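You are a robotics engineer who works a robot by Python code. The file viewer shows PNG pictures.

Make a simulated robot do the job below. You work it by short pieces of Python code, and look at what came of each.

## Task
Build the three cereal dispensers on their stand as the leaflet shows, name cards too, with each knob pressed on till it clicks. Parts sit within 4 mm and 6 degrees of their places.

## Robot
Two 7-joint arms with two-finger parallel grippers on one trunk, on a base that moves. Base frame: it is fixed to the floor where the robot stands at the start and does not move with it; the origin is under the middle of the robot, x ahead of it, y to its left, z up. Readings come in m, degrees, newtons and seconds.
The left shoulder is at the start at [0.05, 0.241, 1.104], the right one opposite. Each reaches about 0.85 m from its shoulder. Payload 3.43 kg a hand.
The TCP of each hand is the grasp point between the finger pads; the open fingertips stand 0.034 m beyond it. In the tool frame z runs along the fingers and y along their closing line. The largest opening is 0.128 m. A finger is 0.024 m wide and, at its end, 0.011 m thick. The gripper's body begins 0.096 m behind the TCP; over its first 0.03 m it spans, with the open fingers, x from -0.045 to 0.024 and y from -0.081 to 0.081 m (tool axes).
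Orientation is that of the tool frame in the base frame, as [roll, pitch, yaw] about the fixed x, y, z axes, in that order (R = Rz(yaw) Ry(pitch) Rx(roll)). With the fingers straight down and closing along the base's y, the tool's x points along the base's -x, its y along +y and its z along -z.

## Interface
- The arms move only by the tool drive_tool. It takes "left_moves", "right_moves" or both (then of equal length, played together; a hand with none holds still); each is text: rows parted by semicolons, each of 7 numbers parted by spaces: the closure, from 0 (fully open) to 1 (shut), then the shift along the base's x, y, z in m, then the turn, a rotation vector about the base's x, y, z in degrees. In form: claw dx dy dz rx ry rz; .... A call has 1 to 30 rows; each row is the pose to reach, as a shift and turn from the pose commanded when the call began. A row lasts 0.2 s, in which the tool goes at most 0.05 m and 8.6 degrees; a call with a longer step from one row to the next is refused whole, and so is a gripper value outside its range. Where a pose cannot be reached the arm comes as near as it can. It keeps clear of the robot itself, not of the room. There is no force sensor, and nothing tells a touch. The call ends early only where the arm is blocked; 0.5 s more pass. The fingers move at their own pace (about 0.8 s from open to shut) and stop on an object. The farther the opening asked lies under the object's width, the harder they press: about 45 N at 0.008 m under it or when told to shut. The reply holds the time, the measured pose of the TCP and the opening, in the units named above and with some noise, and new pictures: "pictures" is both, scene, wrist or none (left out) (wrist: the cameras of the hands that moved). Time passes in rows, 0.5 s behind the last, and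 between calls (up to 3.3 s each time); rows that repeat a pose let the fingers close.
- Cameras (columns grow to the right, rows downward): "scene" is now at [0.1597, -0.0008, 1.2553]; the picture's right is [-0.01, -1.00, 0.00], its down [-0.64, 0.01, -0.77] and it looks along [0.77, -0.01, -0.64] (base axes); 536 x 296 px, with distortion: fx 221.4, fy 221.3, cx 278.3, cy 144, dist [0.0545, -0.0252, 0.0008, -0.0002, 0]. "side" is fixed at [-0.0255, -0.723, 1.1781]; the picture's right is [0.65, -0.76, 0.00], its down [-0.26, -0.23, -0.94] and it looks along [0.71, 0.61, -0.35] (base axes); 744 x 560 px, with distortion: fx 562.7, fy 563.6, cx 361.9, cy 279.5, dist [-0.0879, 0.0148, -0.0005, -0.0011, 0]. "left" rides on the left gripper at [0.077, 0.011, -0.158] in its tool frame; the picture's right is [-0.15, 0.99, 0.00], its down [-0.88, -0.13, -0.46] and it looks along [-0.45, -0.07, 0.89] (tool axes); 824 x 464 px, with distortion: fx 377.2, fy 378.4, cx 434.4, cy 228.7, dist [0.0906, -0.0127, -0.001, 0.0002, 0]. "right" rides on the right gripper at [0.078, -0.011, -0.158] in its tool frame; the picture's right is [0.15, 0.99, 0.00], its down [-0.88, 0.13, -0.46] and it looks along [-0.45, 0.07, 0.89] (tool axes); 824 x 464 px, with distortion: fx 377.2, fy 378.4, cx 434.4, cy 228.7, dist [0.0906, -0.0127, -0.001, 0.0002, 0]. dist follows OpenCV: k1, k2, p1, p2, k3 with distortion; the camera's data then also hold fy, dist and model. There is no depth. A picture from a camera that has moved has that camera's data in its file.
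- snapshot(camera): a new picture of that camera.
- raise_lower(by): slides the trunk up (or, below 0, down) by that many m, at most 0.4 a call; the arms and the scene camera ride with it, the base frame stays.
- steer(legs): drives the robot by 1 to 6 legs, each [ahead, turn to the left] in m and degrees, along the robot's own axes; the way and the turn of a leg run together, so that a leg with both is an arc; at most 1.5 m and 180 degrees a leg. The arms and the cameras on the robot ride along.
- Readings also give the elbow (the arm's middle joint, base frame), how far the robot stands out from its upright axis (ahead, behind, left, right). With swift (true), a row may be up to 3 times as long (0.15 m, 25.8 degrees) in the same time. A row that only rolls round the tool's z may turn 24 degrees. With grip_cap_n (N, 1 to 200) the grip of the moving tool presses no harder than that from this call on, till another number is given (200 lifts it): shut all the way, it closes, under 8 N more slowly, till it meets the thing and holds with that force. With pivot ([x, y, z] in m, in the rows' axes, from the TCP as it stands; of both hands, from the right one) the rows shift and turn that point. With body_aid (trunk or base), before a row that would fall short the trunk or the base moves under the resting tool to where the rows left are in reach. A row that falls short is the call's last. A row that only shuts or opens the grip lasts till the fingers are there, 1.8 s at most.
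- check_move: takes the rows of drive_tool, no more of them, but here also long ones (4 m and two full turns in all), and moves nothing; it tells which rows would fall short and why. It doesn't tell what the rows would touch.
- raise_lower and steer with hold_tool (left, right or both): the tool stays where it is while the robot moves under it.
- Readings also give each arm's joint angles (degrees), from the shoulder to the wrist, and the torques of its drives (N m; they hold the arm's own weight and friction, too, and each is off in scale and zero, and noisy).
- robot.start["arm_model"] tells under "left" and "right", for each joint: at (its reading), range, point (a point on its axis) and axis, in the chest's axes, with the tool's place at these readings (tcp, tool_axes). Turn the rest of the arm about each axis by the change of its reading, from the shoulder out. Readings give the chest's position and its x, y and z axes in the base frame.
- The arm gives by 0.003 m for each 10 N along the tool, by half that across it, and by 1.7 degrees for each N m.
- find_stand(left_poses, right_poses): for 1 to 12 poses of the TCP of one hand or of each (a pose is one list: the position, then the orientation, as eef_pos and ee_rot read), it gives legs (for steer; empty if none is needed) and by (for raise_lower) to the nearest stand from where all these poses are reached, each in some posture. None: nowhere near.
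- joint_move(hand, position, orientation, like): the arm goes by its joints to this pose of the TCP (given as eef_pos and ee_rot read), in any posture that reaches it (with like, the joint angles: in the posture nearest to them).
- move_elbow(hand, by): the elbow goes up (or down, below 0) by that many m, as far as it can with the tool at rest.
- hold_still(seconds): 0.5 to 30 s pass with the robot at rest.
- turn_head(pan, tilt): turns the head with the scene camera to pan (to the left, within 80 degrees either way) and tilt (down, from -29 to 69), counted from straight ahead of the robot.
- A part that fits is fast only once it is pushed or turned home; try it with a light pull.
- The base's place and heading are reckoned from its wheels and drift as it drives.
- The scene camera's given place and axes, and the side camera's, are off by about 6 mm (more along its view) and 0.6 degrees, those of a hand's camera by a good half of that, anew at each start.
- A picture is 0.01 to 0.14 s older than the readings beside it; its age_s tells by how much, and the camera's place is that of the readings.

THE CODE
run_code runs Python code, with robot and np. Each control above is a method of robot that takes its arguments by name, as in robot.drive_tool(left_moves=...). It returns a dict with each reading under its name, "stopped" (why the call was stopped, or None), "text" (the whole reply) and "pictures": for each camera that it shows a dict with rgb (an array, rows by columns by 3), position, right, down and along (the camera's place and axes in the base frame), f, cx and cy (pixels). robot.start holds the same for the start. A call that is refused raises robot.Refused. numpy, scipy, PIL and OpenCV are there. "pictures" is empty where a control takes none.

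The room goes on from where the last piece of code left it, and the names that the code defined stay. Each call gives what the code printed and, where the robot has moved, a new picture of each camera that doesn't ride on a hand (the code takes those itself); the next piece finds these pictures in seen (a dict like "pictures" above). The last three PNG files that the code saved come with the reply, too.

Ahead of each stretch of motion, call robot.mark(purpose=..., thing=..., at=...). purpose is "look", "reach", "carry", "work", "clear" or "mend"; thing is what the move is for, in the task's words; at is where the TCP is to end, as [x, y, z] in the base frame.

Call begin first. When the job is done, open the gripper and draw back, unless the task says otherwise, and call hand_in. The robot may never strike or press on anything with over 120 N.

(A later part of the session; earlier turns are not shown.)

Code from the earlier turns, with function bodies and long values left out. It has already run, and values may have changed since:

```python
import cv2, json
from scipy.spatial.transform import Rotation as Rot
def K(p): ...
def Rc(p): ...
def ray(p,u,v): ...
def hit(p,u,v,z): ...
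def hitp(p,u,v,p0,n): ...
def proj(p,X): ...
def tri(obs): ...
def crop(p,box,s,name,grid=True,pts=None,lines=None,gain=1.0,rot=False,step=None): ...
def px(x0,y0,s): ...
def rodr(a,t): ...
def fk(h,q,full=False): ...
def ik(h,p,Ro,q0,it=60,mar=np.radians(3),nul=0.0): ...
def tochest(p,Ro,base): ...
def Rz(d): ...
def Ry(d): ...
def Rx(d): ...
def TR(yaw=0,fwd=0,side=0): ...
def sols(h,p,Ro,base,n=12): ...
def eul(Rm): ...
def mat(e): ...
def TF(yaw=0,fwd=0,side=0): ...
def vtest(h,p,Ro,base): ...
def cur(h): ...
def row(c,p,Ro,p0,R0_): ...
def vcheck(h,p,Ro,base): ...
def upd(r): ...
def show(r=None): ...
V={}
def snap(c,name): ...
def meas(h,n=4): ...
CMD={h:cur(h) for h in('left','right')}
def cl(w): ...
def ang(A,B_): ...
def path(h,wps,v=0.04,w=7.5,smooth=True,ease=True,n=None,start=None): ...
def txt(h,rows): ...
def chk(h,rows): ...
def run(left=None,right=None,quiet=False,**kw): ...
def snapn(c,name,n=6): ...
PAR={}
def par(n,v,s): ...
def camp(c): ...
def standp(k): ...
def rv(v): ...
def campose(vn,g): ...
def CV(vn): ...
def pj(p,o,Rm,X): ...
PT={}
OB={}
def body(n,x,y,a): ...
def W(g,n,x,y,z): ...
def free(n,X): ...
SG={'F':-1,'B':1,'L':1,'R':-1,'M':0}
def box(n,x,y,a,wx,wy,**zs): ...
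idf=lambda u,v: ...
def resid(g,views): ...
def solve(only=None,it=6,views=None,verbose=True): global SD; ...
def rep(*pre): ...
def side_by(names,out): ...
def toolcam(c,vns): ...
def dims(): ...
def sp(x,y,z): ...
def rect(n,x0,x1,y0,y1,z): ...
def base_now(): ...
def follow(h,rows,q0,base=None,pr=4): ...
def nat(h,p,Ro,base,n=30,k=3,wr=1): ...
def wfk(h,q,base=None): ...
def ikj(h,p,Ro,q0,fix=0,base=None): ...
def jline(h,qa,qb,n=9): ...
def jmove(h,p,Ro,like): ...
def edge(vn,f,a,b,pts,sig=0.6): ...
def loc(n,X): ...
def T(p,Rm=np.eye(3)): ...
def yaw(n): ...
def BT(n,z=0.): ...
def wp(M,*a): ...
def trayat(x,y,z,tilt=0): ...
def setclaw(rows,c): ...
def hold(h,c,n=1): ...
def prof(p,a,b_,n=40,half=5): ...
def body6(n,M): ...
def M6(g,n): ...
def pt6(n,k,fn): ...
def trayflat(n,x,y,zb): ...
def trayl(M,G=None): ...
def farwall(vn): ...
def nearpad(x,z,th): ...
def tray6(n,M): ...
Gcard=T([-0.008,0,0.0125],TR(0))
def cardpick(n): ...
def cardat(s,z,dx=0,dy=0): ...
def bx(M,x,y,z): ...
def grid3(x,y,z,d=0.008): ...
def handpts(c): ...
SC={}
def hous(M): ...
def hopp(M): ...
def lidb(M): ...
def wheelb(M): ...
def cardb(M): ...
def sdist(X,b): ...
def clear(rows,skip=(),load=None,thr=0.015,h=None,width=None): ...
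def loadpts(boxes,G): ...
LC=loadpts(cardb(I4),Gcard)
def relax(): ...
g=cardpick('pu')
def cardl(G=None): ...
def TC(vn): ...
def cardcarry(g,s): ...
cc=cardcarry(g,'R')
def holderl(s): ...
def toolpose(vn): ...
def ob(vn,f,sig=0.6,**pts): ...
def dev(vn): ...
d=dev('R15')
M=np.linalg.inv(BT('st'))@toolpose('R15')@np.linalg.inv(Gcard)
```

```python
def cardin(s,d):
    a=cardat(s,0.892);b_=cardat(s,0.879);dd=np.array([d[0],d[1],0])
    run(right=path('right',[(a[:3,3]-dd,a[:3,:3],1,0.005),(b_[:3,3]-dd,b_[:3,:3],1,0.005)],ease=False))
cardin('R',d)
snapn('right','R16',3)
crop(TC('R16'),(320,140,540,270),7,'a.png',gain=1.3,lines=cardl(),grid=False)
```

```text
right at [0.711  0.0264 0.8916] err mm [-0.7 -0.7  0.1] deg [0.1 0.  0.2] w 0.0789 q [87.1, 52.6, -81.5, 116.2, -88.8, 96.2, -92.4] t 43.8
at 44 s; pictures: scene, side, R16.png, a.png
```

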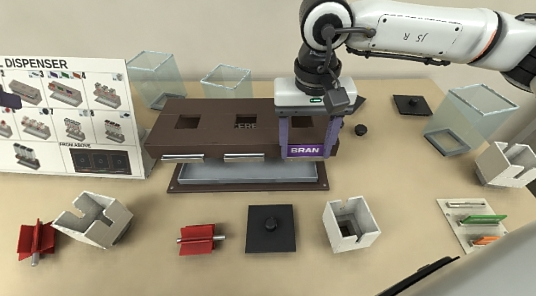

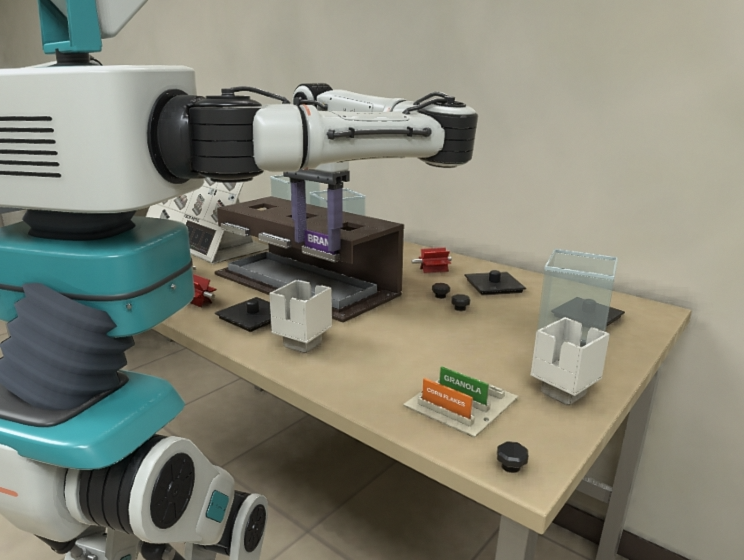

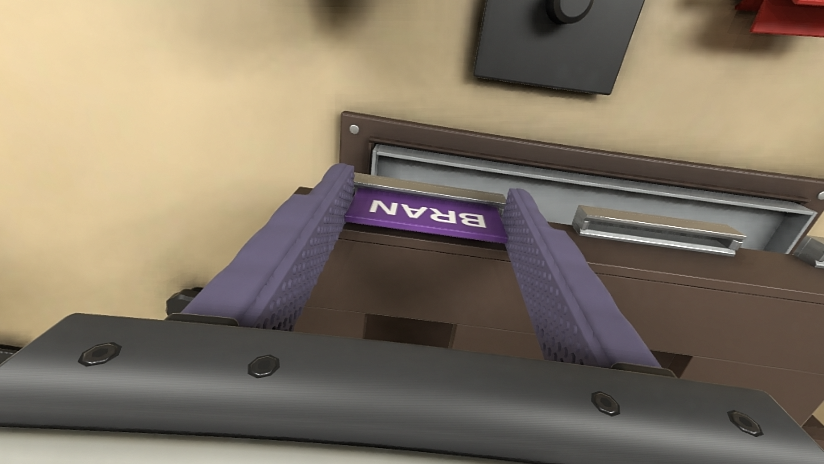

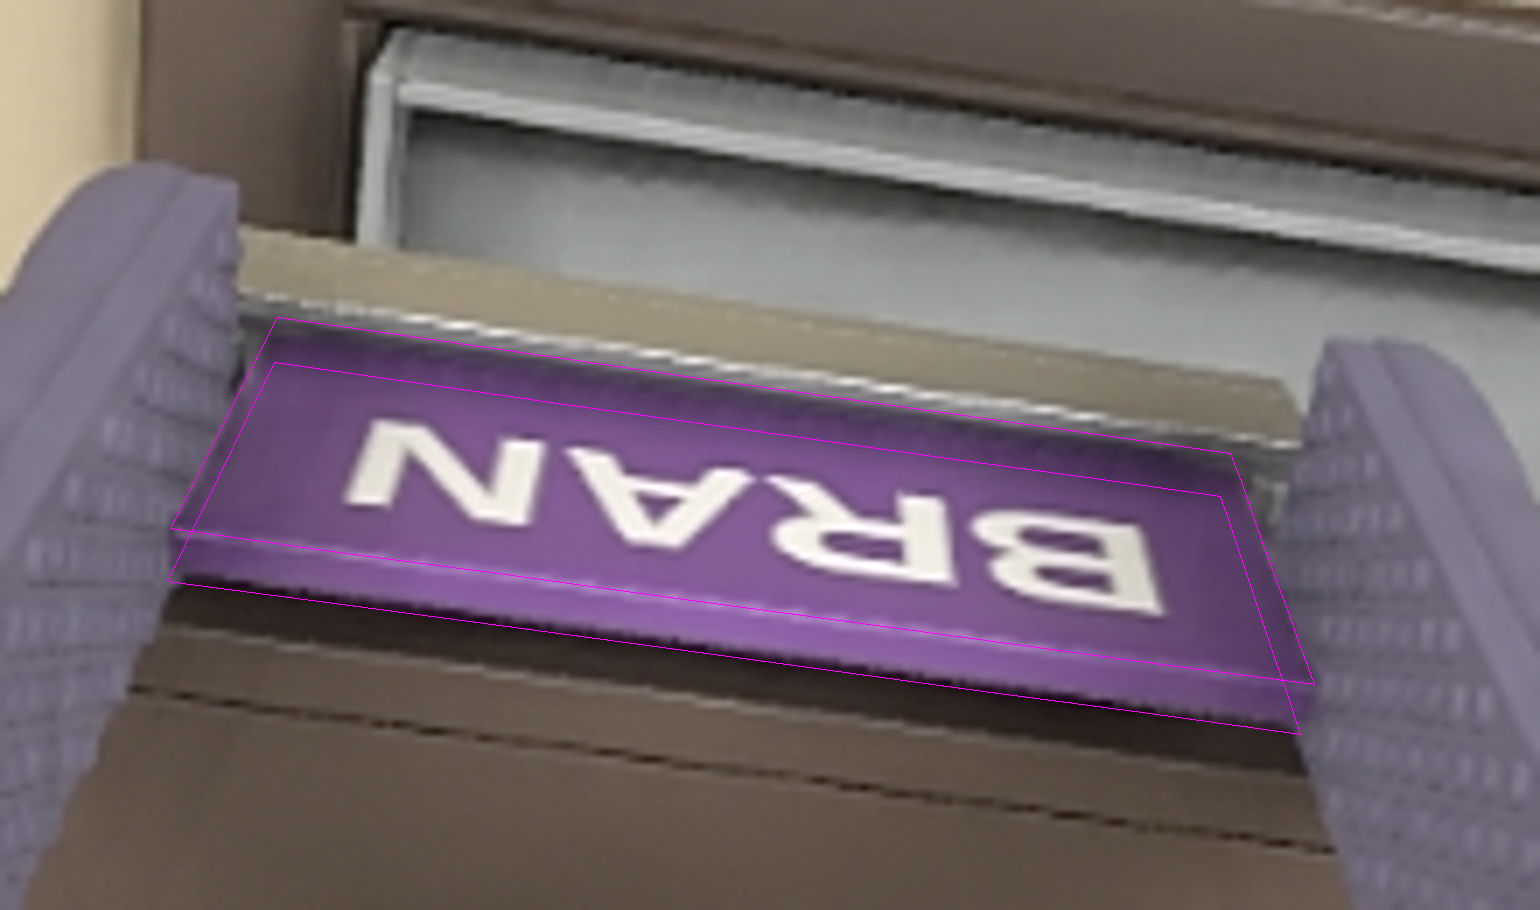

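```python
def tocard(n,frm):
    g=cardpick(n);p0,R0c=CMD['right'];c=cl(0.1)
    w_=[(p0+[-0.006,0,0.02],None,c,0.02),(p0+[-0.025,-0.03,0.045],None,c,0.035)]
    if frm!='R':w_.append(([0.675,-0.05,0.93],None))
    w_+=[([0.65,-0.24,0.885],None),(g[:3,3]+[0.002,0.004,0.05],g[:3,:3],c,0.035),wp(g,c,0.022)]
    return g,path('right',w_)
robot.mark(purpose='clear',thing='name card BRAN (purple)',at=list(map(float,CMD['right'][0])))
run(right=hold('right',cl(0.1)))
SC['pu']=cardb(BT('st')@T([-0.0827,-0.1353,0.878]))
g,rows=tocard('gr','R');print(len(rows),chk('right',rows));clear(rows)
robot.mark(purpose='reach',thing='name card GRANOLA (green)',at=list(map(float,g[:3,3])))
run(right=rows)
run(right=hold('right',1.,2))
snapn('right','R17',3);snapn('side','D10',3)
crop(TC('R17'),(290,90,590,290),5,'a.png',gain=1.1,lines=cardl(),grid=False)
def cardw(s,z=0.878): 
    M=BT('st')@T([-0.0827,SG[s]*PAR['pitch'],z]);return [[(M@[-.002,y,zz,1])[:3] for y,zz in[(-.04,-.03),(-.04,0),(.04,0),(.04,-.03)]]]
crop(CV('D10'),(210,195,360,280),9,'b.png',gain=1.3,lines=cardw('R'),grid=False)
```

```text
right at [0.711  0.0263 0.8916] err mm [-0.7 -0.8  0.1] deg [0.1 0.  0.2] w 0.1001 q [87.1, 52.6, -81.5, 116.2, -88.8, 96.2, -92.4] t 44.6
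16 every row is in reach
clear: fing-stand 4.5@0.0, fing-pu 7.1@0.5, fing-gr 9.4@13.5, fing-rack 9.0@15.0
right at [ 0.6054 -0.3695  0.7766] err mm [-0.3  0.  -0.4] deg [0.1 0.  0.2] w 0.1001 q [85.1, 130.5, -107.1, 124.3, -99.2, 71.1, -161.1] t 48.2
right at [ 0.6054 -0.3695  0.7765] err mm [-0.3  0.  -0.5] deg [0.1 0.  0.2] w 0.0789 q [85.0, 130.5, -107.1, 124.4, -99.3, 71.1, -161.1] t 50.2
at 50 s; pictures: scene, side, D10.png, a.png, b.png
```

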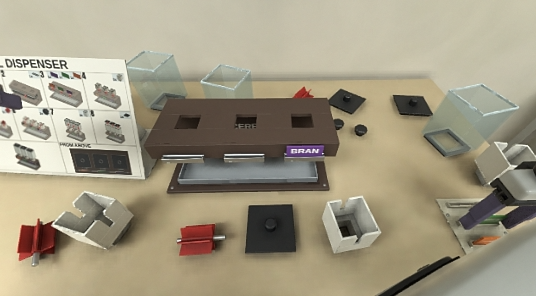

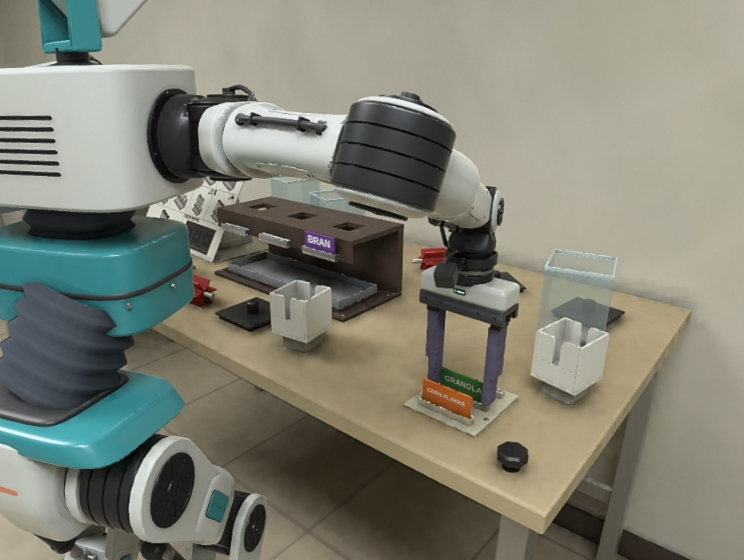

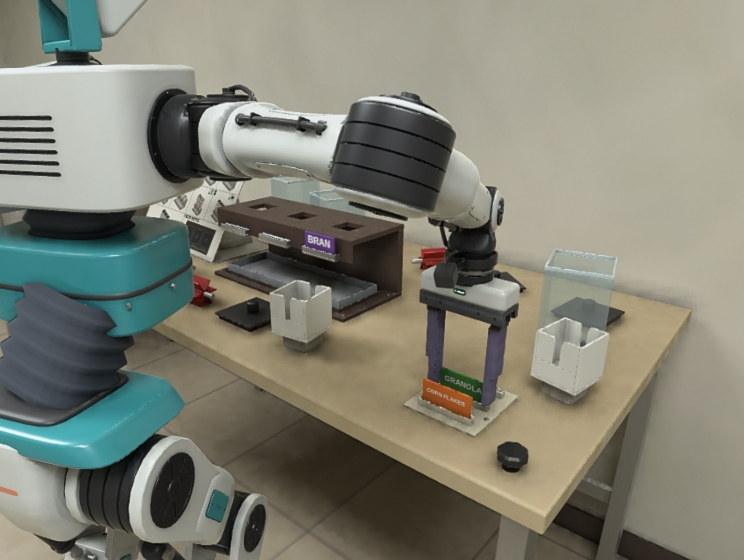

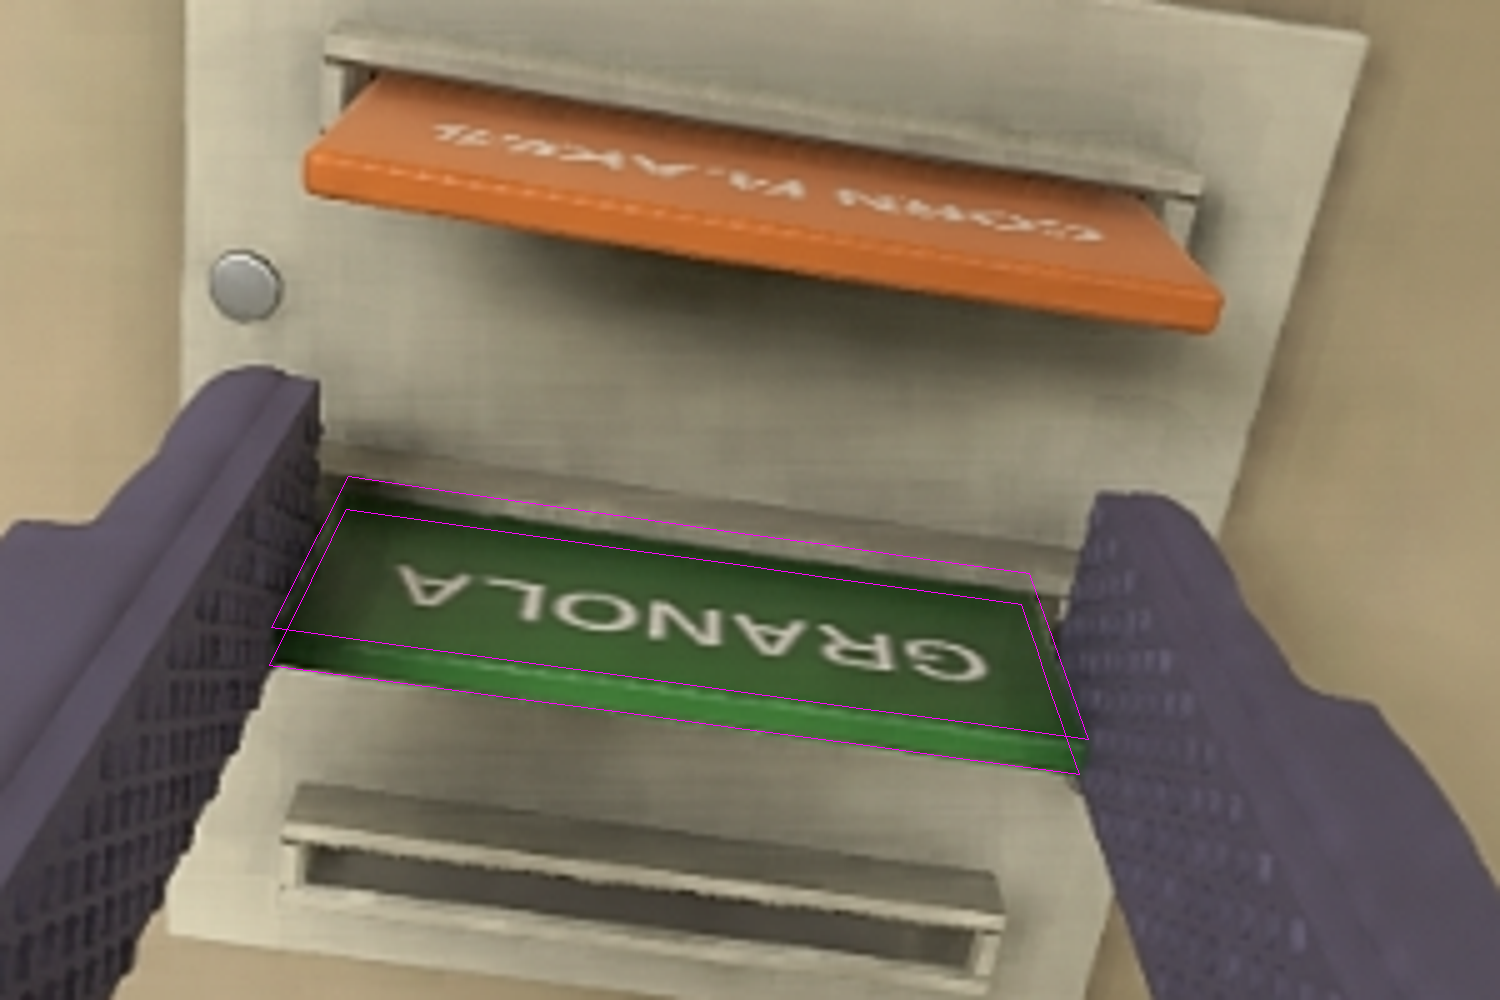

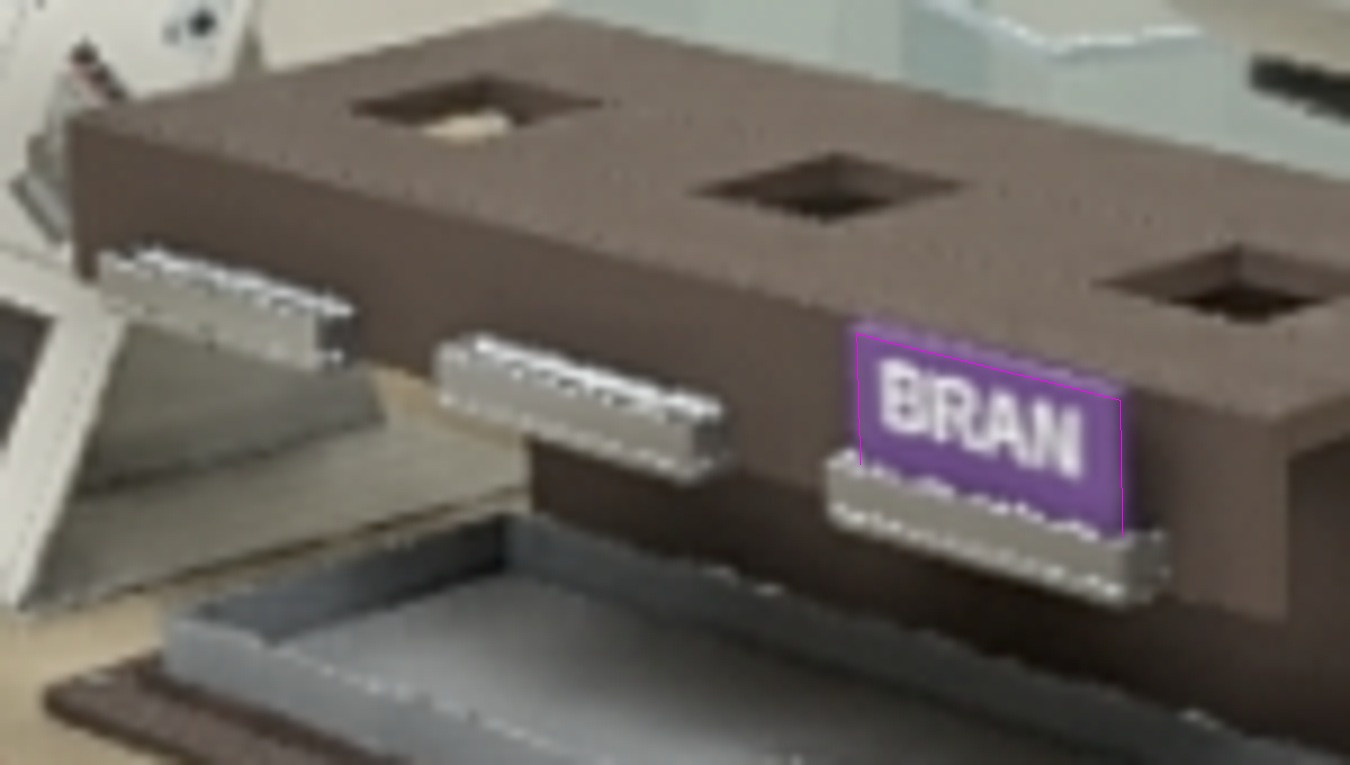

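```python
robot.mark(purpose='carry',thing='name card GRANOLA (green)',at=list(map(float,cardat('M',0.879)[:3,3])))
cc=cardcarry(g,'M');print(len(cc),chk('right',cc));clear(cc,skip=['gr','rack','table'],load=LC,width=0.08)
run(right=cc)
snapn('right','R18',4)
crop(TC('R18'),(320,140,540,270),7,'a.png',gain=1.3,lines=cardl(),grid=False)
crop(CV('R18'),(0,90,460,350),3.4,'b.png',gain=1.5,pts=[PT[k](PAR) for k in PT if k.startswith(('hole','st_','cM','cR','screw','fas'))])
crop(CV('R18'),(420,110,824,370),3.8,'c.png',gain=1.5,pts=[PT[k](PAR) for k in PT if k.startswith(('hole','st_','cM','cL','screw','fas'))])
```

```text
20 every row is in reach
clear: load-stand 5.2@19.0, fing-stand 3.2@19.0
right at [0.7102 0.1618 0.9107] err mm [ 0.3 -0.1  1.2] deg [0.1 0.  0.2] w 0.0789 q [90.8, 27.2, -83.3, 96.2, -88.4, 96.9, -86.7] t 54.5
at 55 s; pictures: scene, side, a.png, b.png, c.png
```

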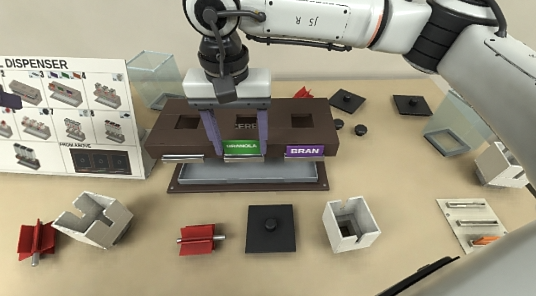

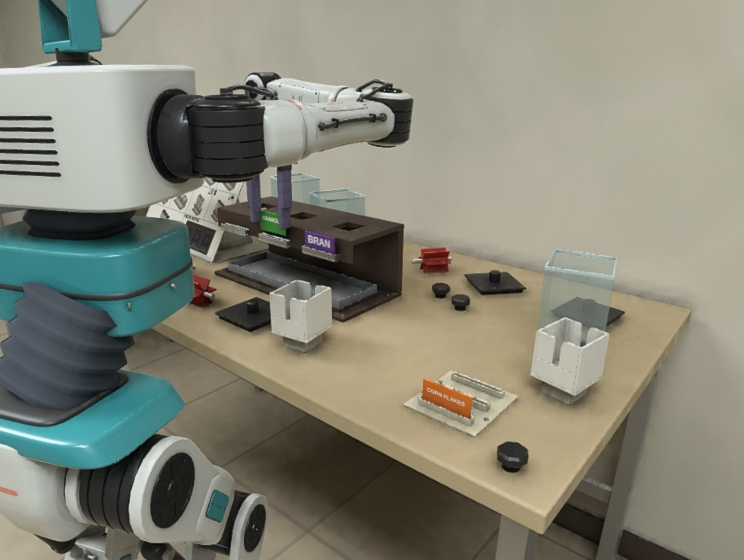

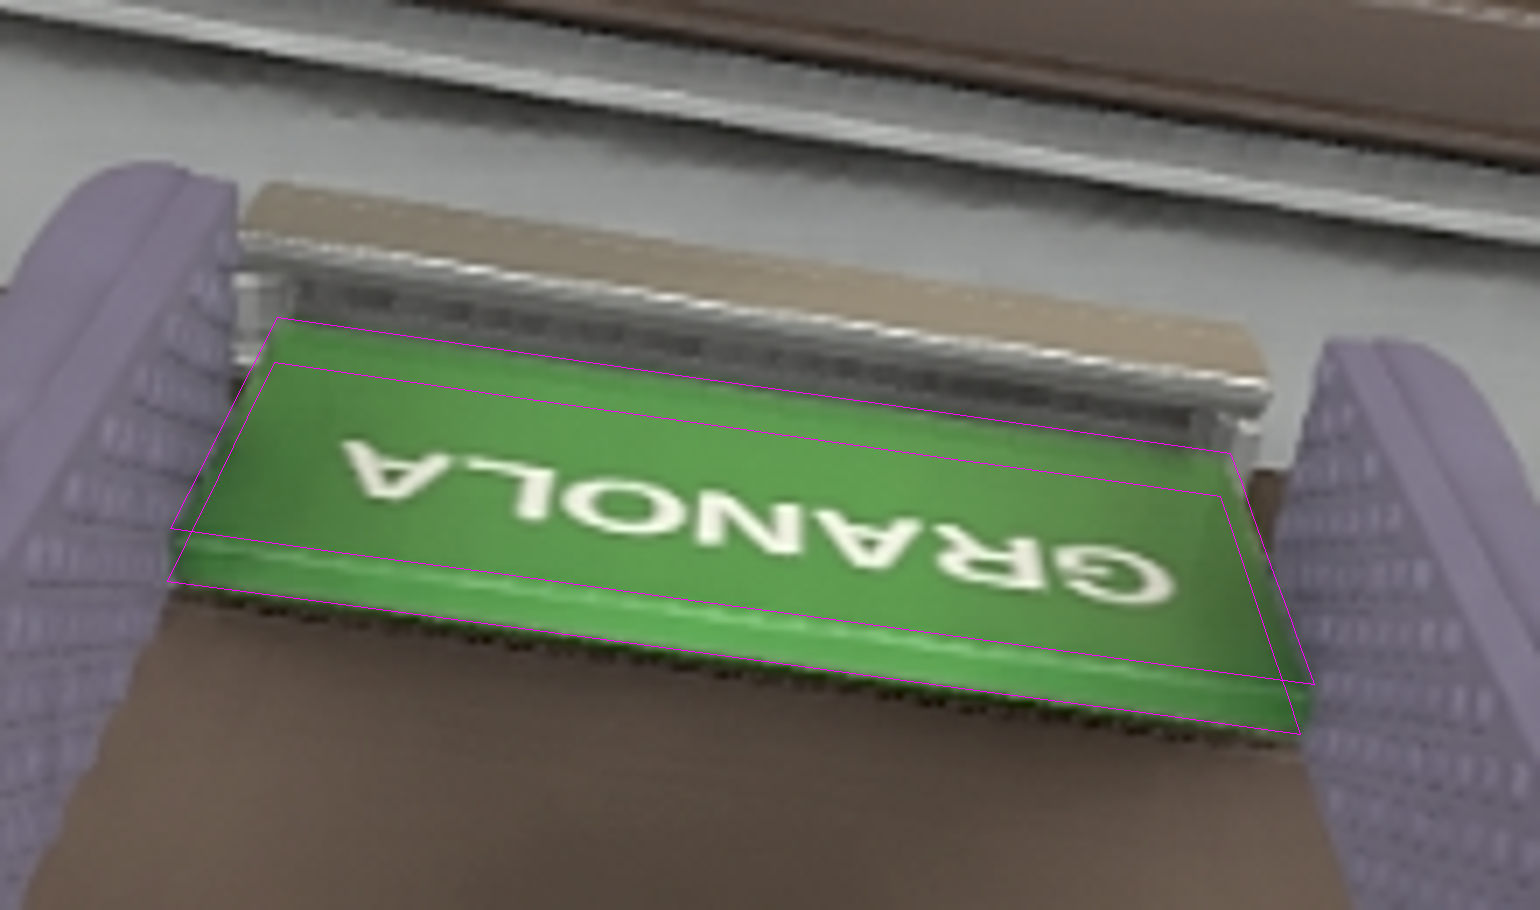

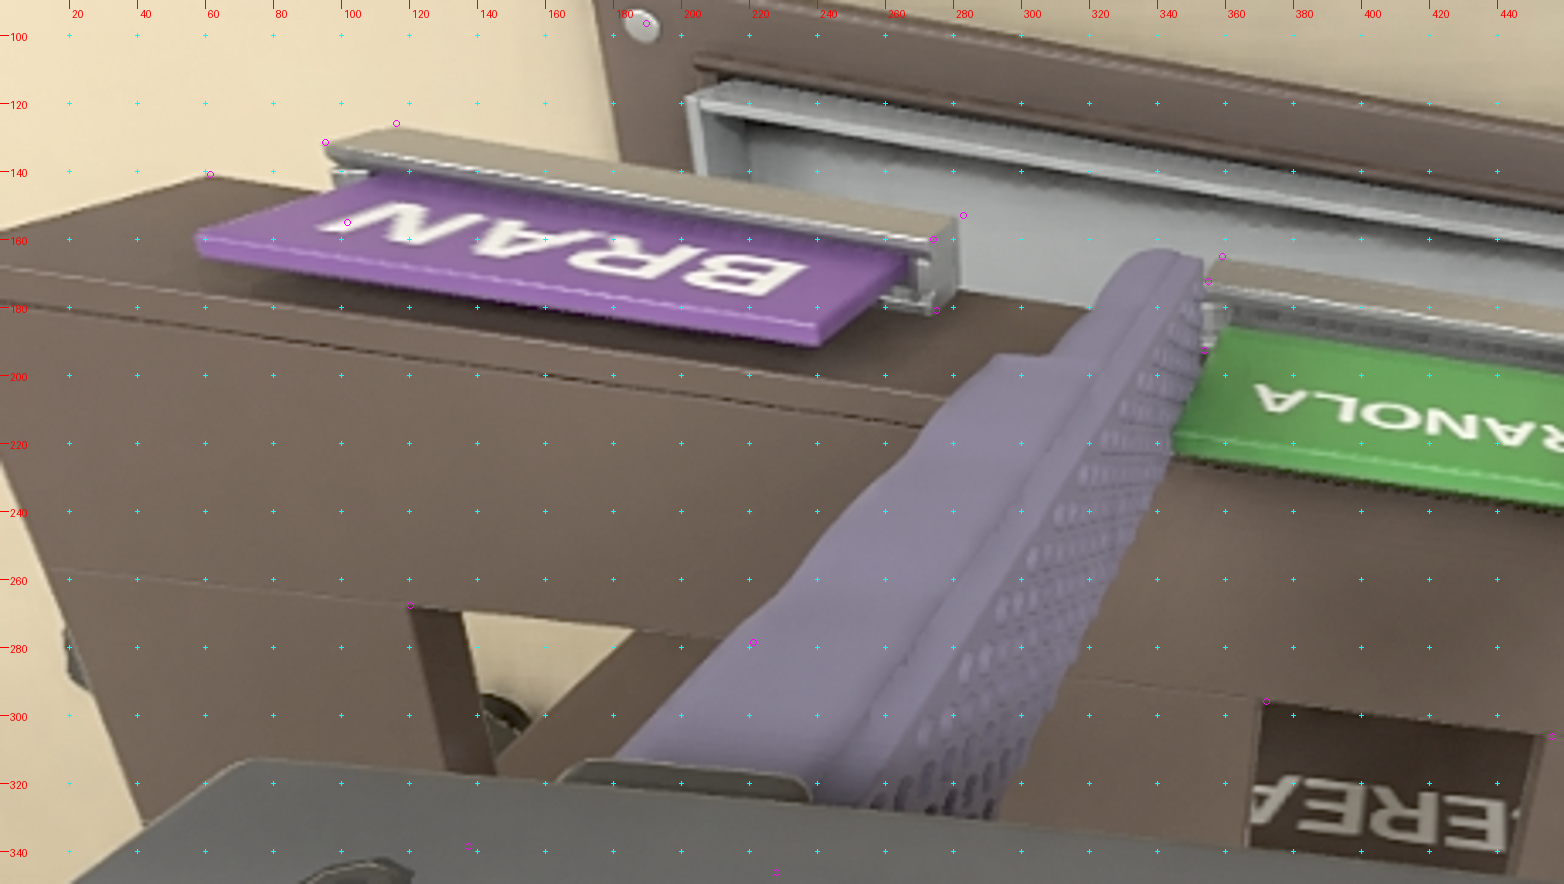

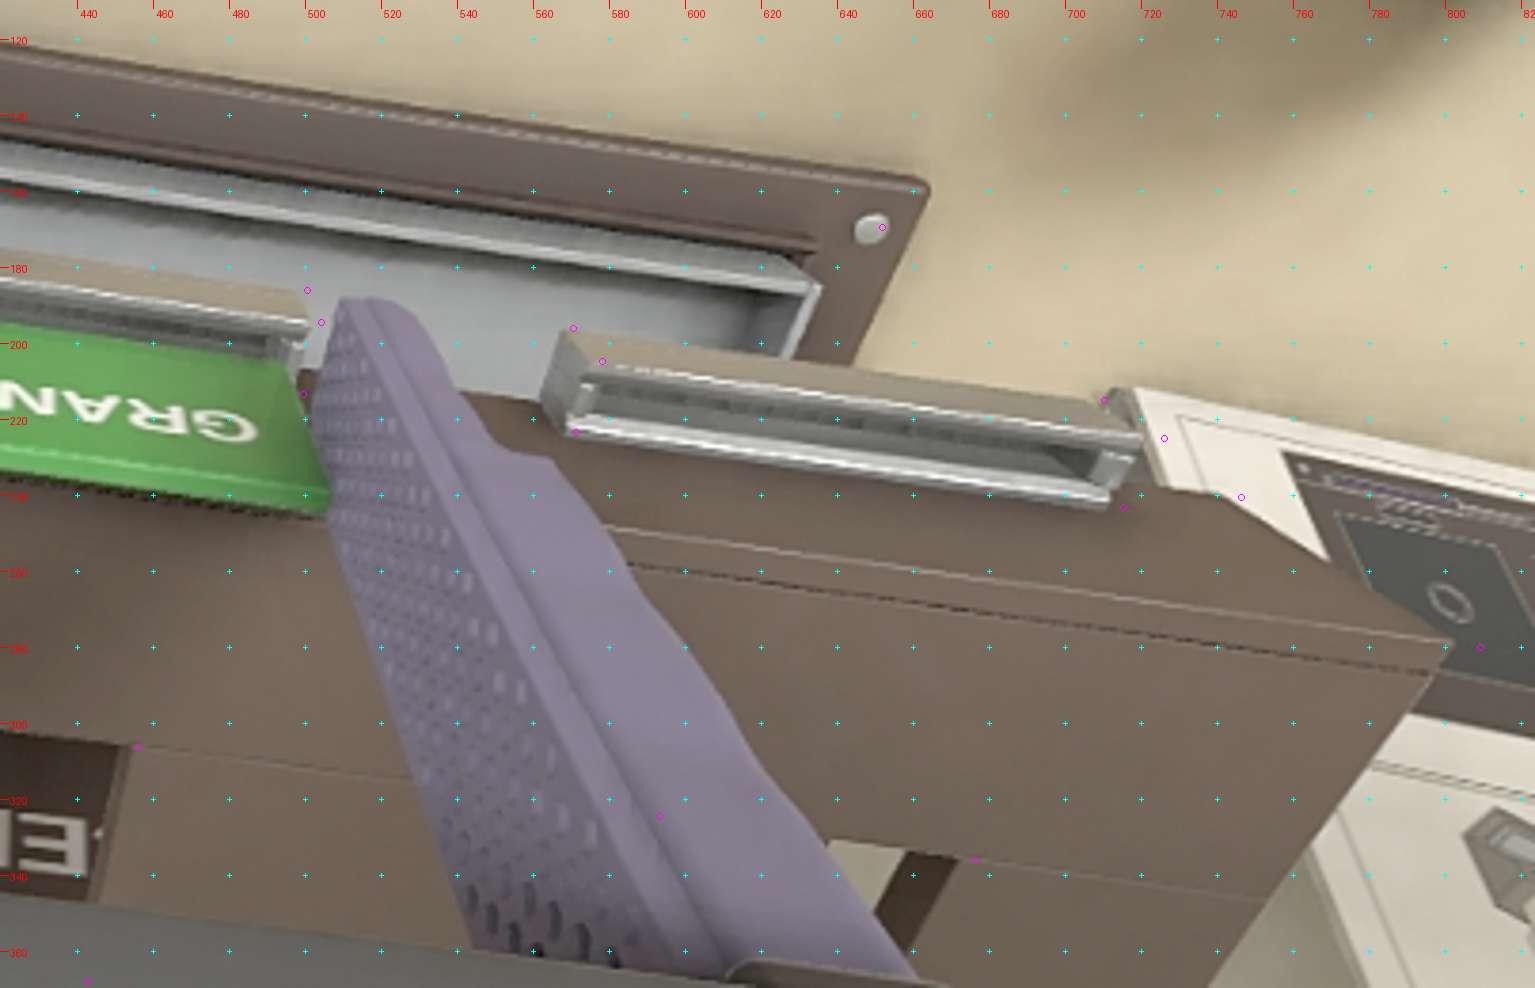

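```python
ob('R18',px(0,90,3.4),screwFR=(641,26),fasR=(210,175),cR_FBR=(393,128),cR_FTR=(323,147),cR_FBL=(958,217),holeR_FR=(409,606),holeM_FR=(1257,701),holeM_FL=(1544,735))
ob('R18',px(420,110,3.8),screwFL=(870,229),cL_FBR=(565,329),cL_BTR=(566,433),cL_BTL=(1106,507),cL_FTL=(1144,436),fasL=(1221,494),st_topFL=(1455,641),holeL_FL=(959,859))
ob('R18',px(320,140,7),cM_FBR=(266,181),cM_FBL=(1243,325),cM_FTL=(1272,382))
solve(verbose=False);print(np.abs(resid(PAR,['R18'])).max());rep('right','st');print({k:round(float(PAR[k]*1e3),1) for k in('zs','cx0','cx1','cz1','cz0','xf','hh','pitch')})
d=dev('R18')
M=np.linalg.inv(BT('st'))@toolpose('R18')@np.linalg.inv(Gcard);print('card top in stand frame',M[:3,3])
```

```text
1.5192401773758017
right .t0=2.17(0.24) .r0=0.11(0.06) .t1=-1.61(0.38) .r1=0.00(0.05) .t2=6.65(0.98) .r2=-0.14(0.05)
st .x=800.87(0.38) .y=162.24(0.30) .a=0.30(0.06)
{'zs': 879.2, 'cx0': -89.2, 'cx1': -76.5, 'cz1': 848.7, 'cz0': 834.4, 'xf': -75.5, 'hh': 25.4, 'pitch': 135.3}
true - commanded mm [-1.   0.2  2.2] deg [0.12 0.1  0.16]
card top in stand frame [-0.084   0.0004  0.8992]
at 55 s; pictures: none, as the robot has not moved
```

```python
def cardin(s,d):
    a=cardat(s,0.892);b_=cardat(s,0.879);dd=np.array(d)
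    run(right=path('right',[(a[:3,3]-dd,a[:3,:3],1,0.005),(b_[:3,3]-dd,b_[:3,:3],1,0.005)],ease=False))
cardin('M',[-0.0005,0.0005,0.0012])
snapn('right','R19',3)
crop(TC('R19'),(320,140,540,270),5,'a.png',gain=1.3,lines=cardl(),grid=False)
d0=np.abs(V['R19']['rgb'][200:225,370:490].astype(float)-V['R18']['rgb'][200:225,370:490]).mean()
sh=cv2.phaseCorrelate(V['R18']['rgb'][198:236,362:496,0].astype(np.float32),V['R19']['rgb'][198:236,362:496,0].astype(np.float32))[0];print('card shift in hand px',sh)
if abs(sh[1])<1.5:
    robot.mark(purpose='clear',thing='name card GRANOLA (green)',at=list(map(float,CMD['right'][0])))
    run(right=hold('right',cl(0.1)))
    SC['gr']=cardb(BT('st')@T([-0.0827,0,0.878]))
    g,rows=tocard('or','M');t_=chk('right',rows);print(len(rows),t_);clear(rows)
    if 'every' in t_:
        robot.mark(purpose='reach',thing='name card CORN FLAKES (orange)',at=list(map(float,g[:3,3])))
        run(right=rows)
        run(right=hold('right',1.,2))
        snapn('right','R20',3)
        crop(TC('R20'),(290,90,590,290),5,'b.png',gain=1.1,lines=cardl(),grid=False)
```

```text
right at [0.7107 0.1605 0.8916] err mm [ 0.  -0.8  1.3] deg [ 0.1 -0.1  0.2] w 0.0789 q [89.0, 27.5, -84.3, 96.6, -90.2, 95.2, -87.0] t 55.6
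card shift in hand px (0.4694616999662884, -0.11397003165949116)
right at [0.7113 0.1613 0.8905] err mm [0.6 0.  0.2] deg [ 0.1 -0.1  0.3] w 0.1003 q [89.0, 27.5, -84.4, 96.6, -90.3, 95.1, -86.9] t 56.4
20 every row is in reach
clear: fing-stand 4.7@0.0, fing-gr 6.3@0.5, fing-or 9.1@17.5, fing-rack 9.0@19.0
right at [ 0.5612 -0.3693  0.7782] err mm [0.6 0.4 1.2] deg [ 0.1 -0.1  0.1] w 0.1003 q [82.0, 138.7, -108.4, 130.2, -101.0, 68.2, -163.4] t 60.9
right at [ 0.5612 -0.3694  0.778 ] err mm [0.6 0.3 1. ] deg [ 0.1 -0.1  0.1] w 0.0792 q [82.1, 138.8, -108.4, 130.2, -101.0, 68.1, -163.4] t 62.6
at 63 s; pictures: scene, side, a.png, R20.png, b.png
```

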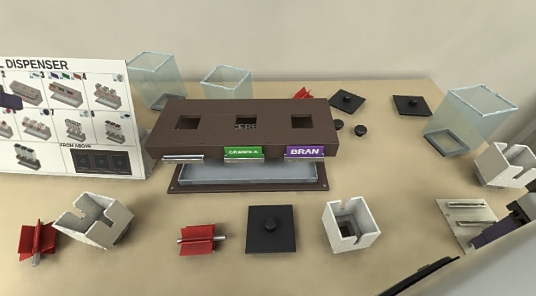

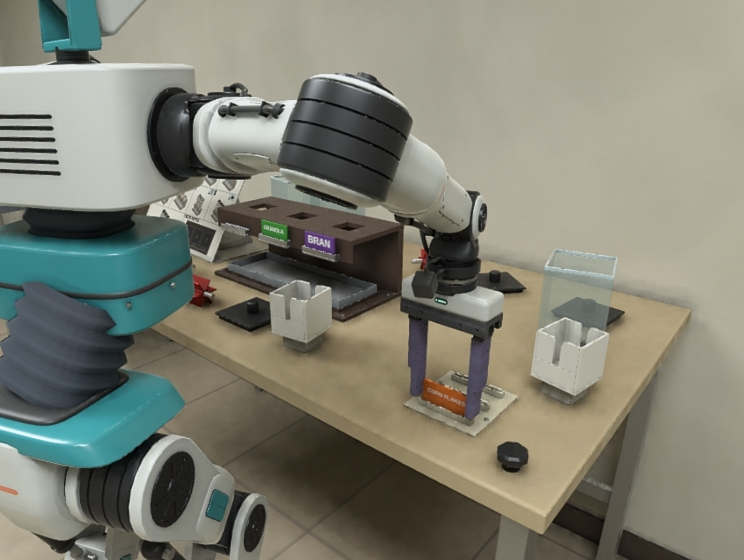

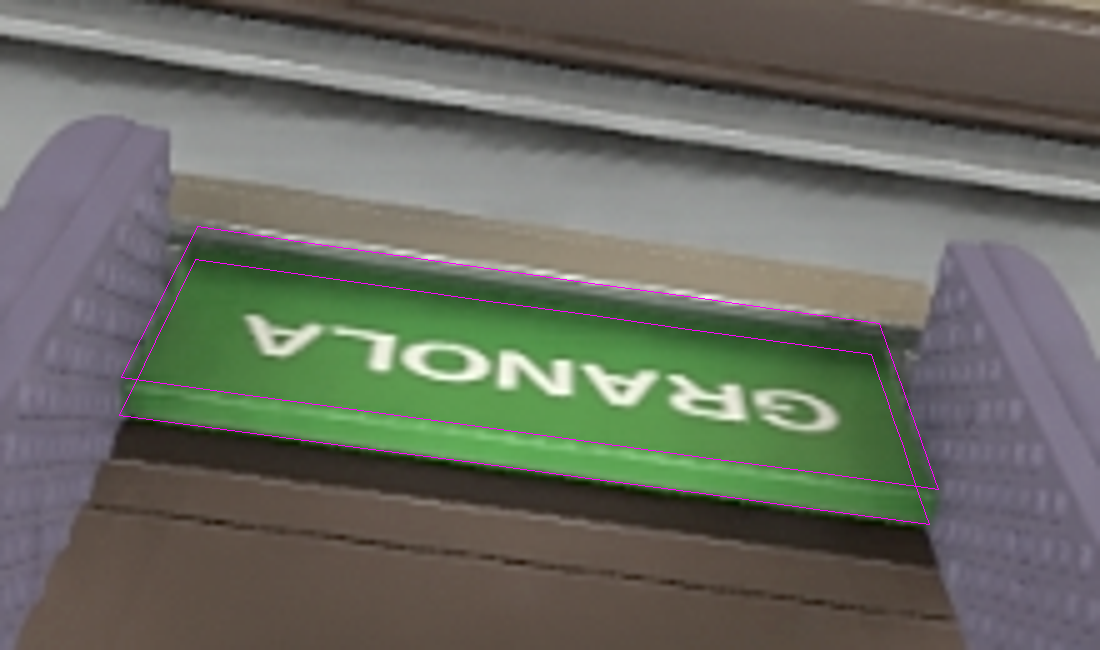

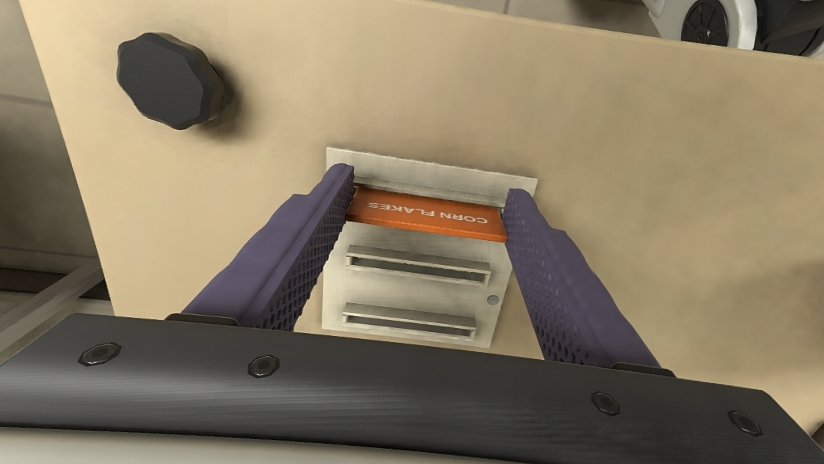

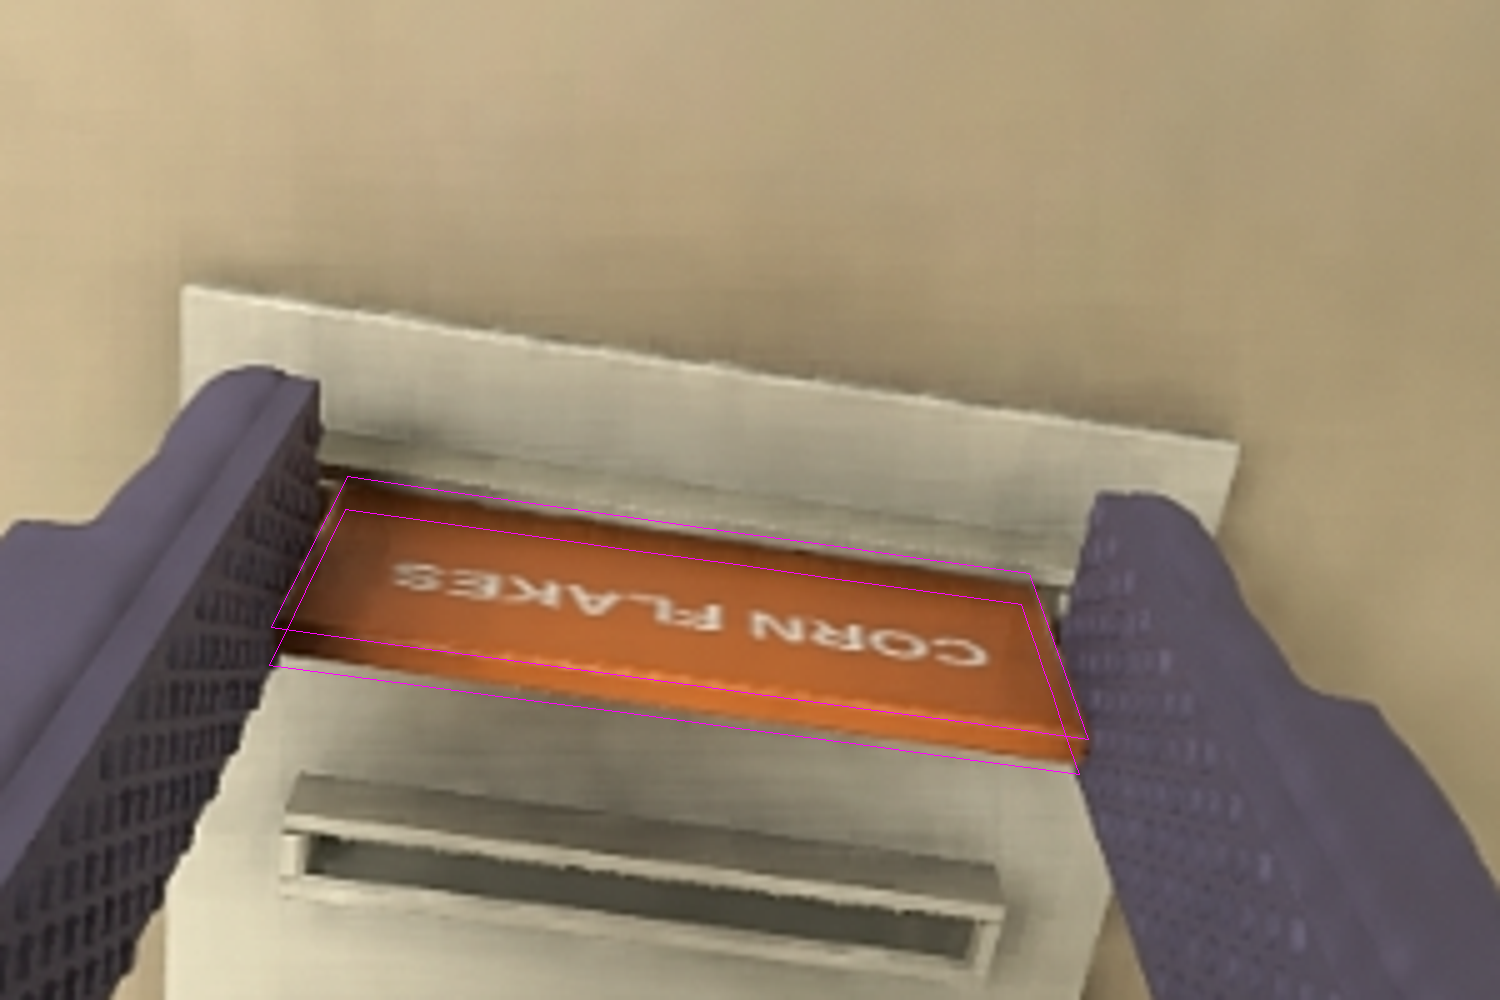

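```python
robot.mark(purpose='carry',thing='name card CORN FLAKES (orange)',at=list(map(float,cardat('L',0.879)[:3,3])))
e=cardat('L',0.925)
cc=path('right',[(g[:3,3]+[0,0,0.02],None,1,0.015),(g[:3,3]+[0.012,0.004,0.052],None,1,0.03),([0.65,-0.27,0.885],None),([0.68,-0.10,0.935],None),([0.685,0.22,0.948],None),(e[:3,3]+[-0.008,-0.004,0],e[:3,:3],1,0.035),wp(cardat('L',0.897),1,0.018)])
t_=chk('right',cc);print(len(cc),t_);clear(cc,skip=['or','rack','table'],load=LC,width=0.08)
if 'every' in t_:
    run(right=cc)
    snapn('right','R21',4)
    crop(TC('R21'),(320,140,540,270),7,'a.png',gain=1.3,lines=cardl(),grid=False)
    crop(CV('R21'),(0,70,460,350),3.4,'b.png',gain=1.5,pts=[PT[k](PAR) for k in PT if k.startswith(('hole','st_','cM','cR','screw','fas'))])
    crop(CV('R21'),(420,0,824,370),3.4,'c.png',gain=1.3,pts=[PT[k](PAR) for k in PT if k.startswith(('hole','st_','H1','cL','screw','fas'))])
```

```text
24 every row is in reach
clear: load-stand 4.9@23.0, fing-stand 2.9@23.0
right at [0.7101 0.2967 0.9095] err mm [ 0.6 -0.4  0. ] deg [ 0.1 -0.1  0.2] w 0.0792 q [92.7, 1.0, -85.2, 63.6, -89.8, 95.4, -93.2] t 67.9
at 68 s; pictures: scene, side, a.png, b.png, c.png
```

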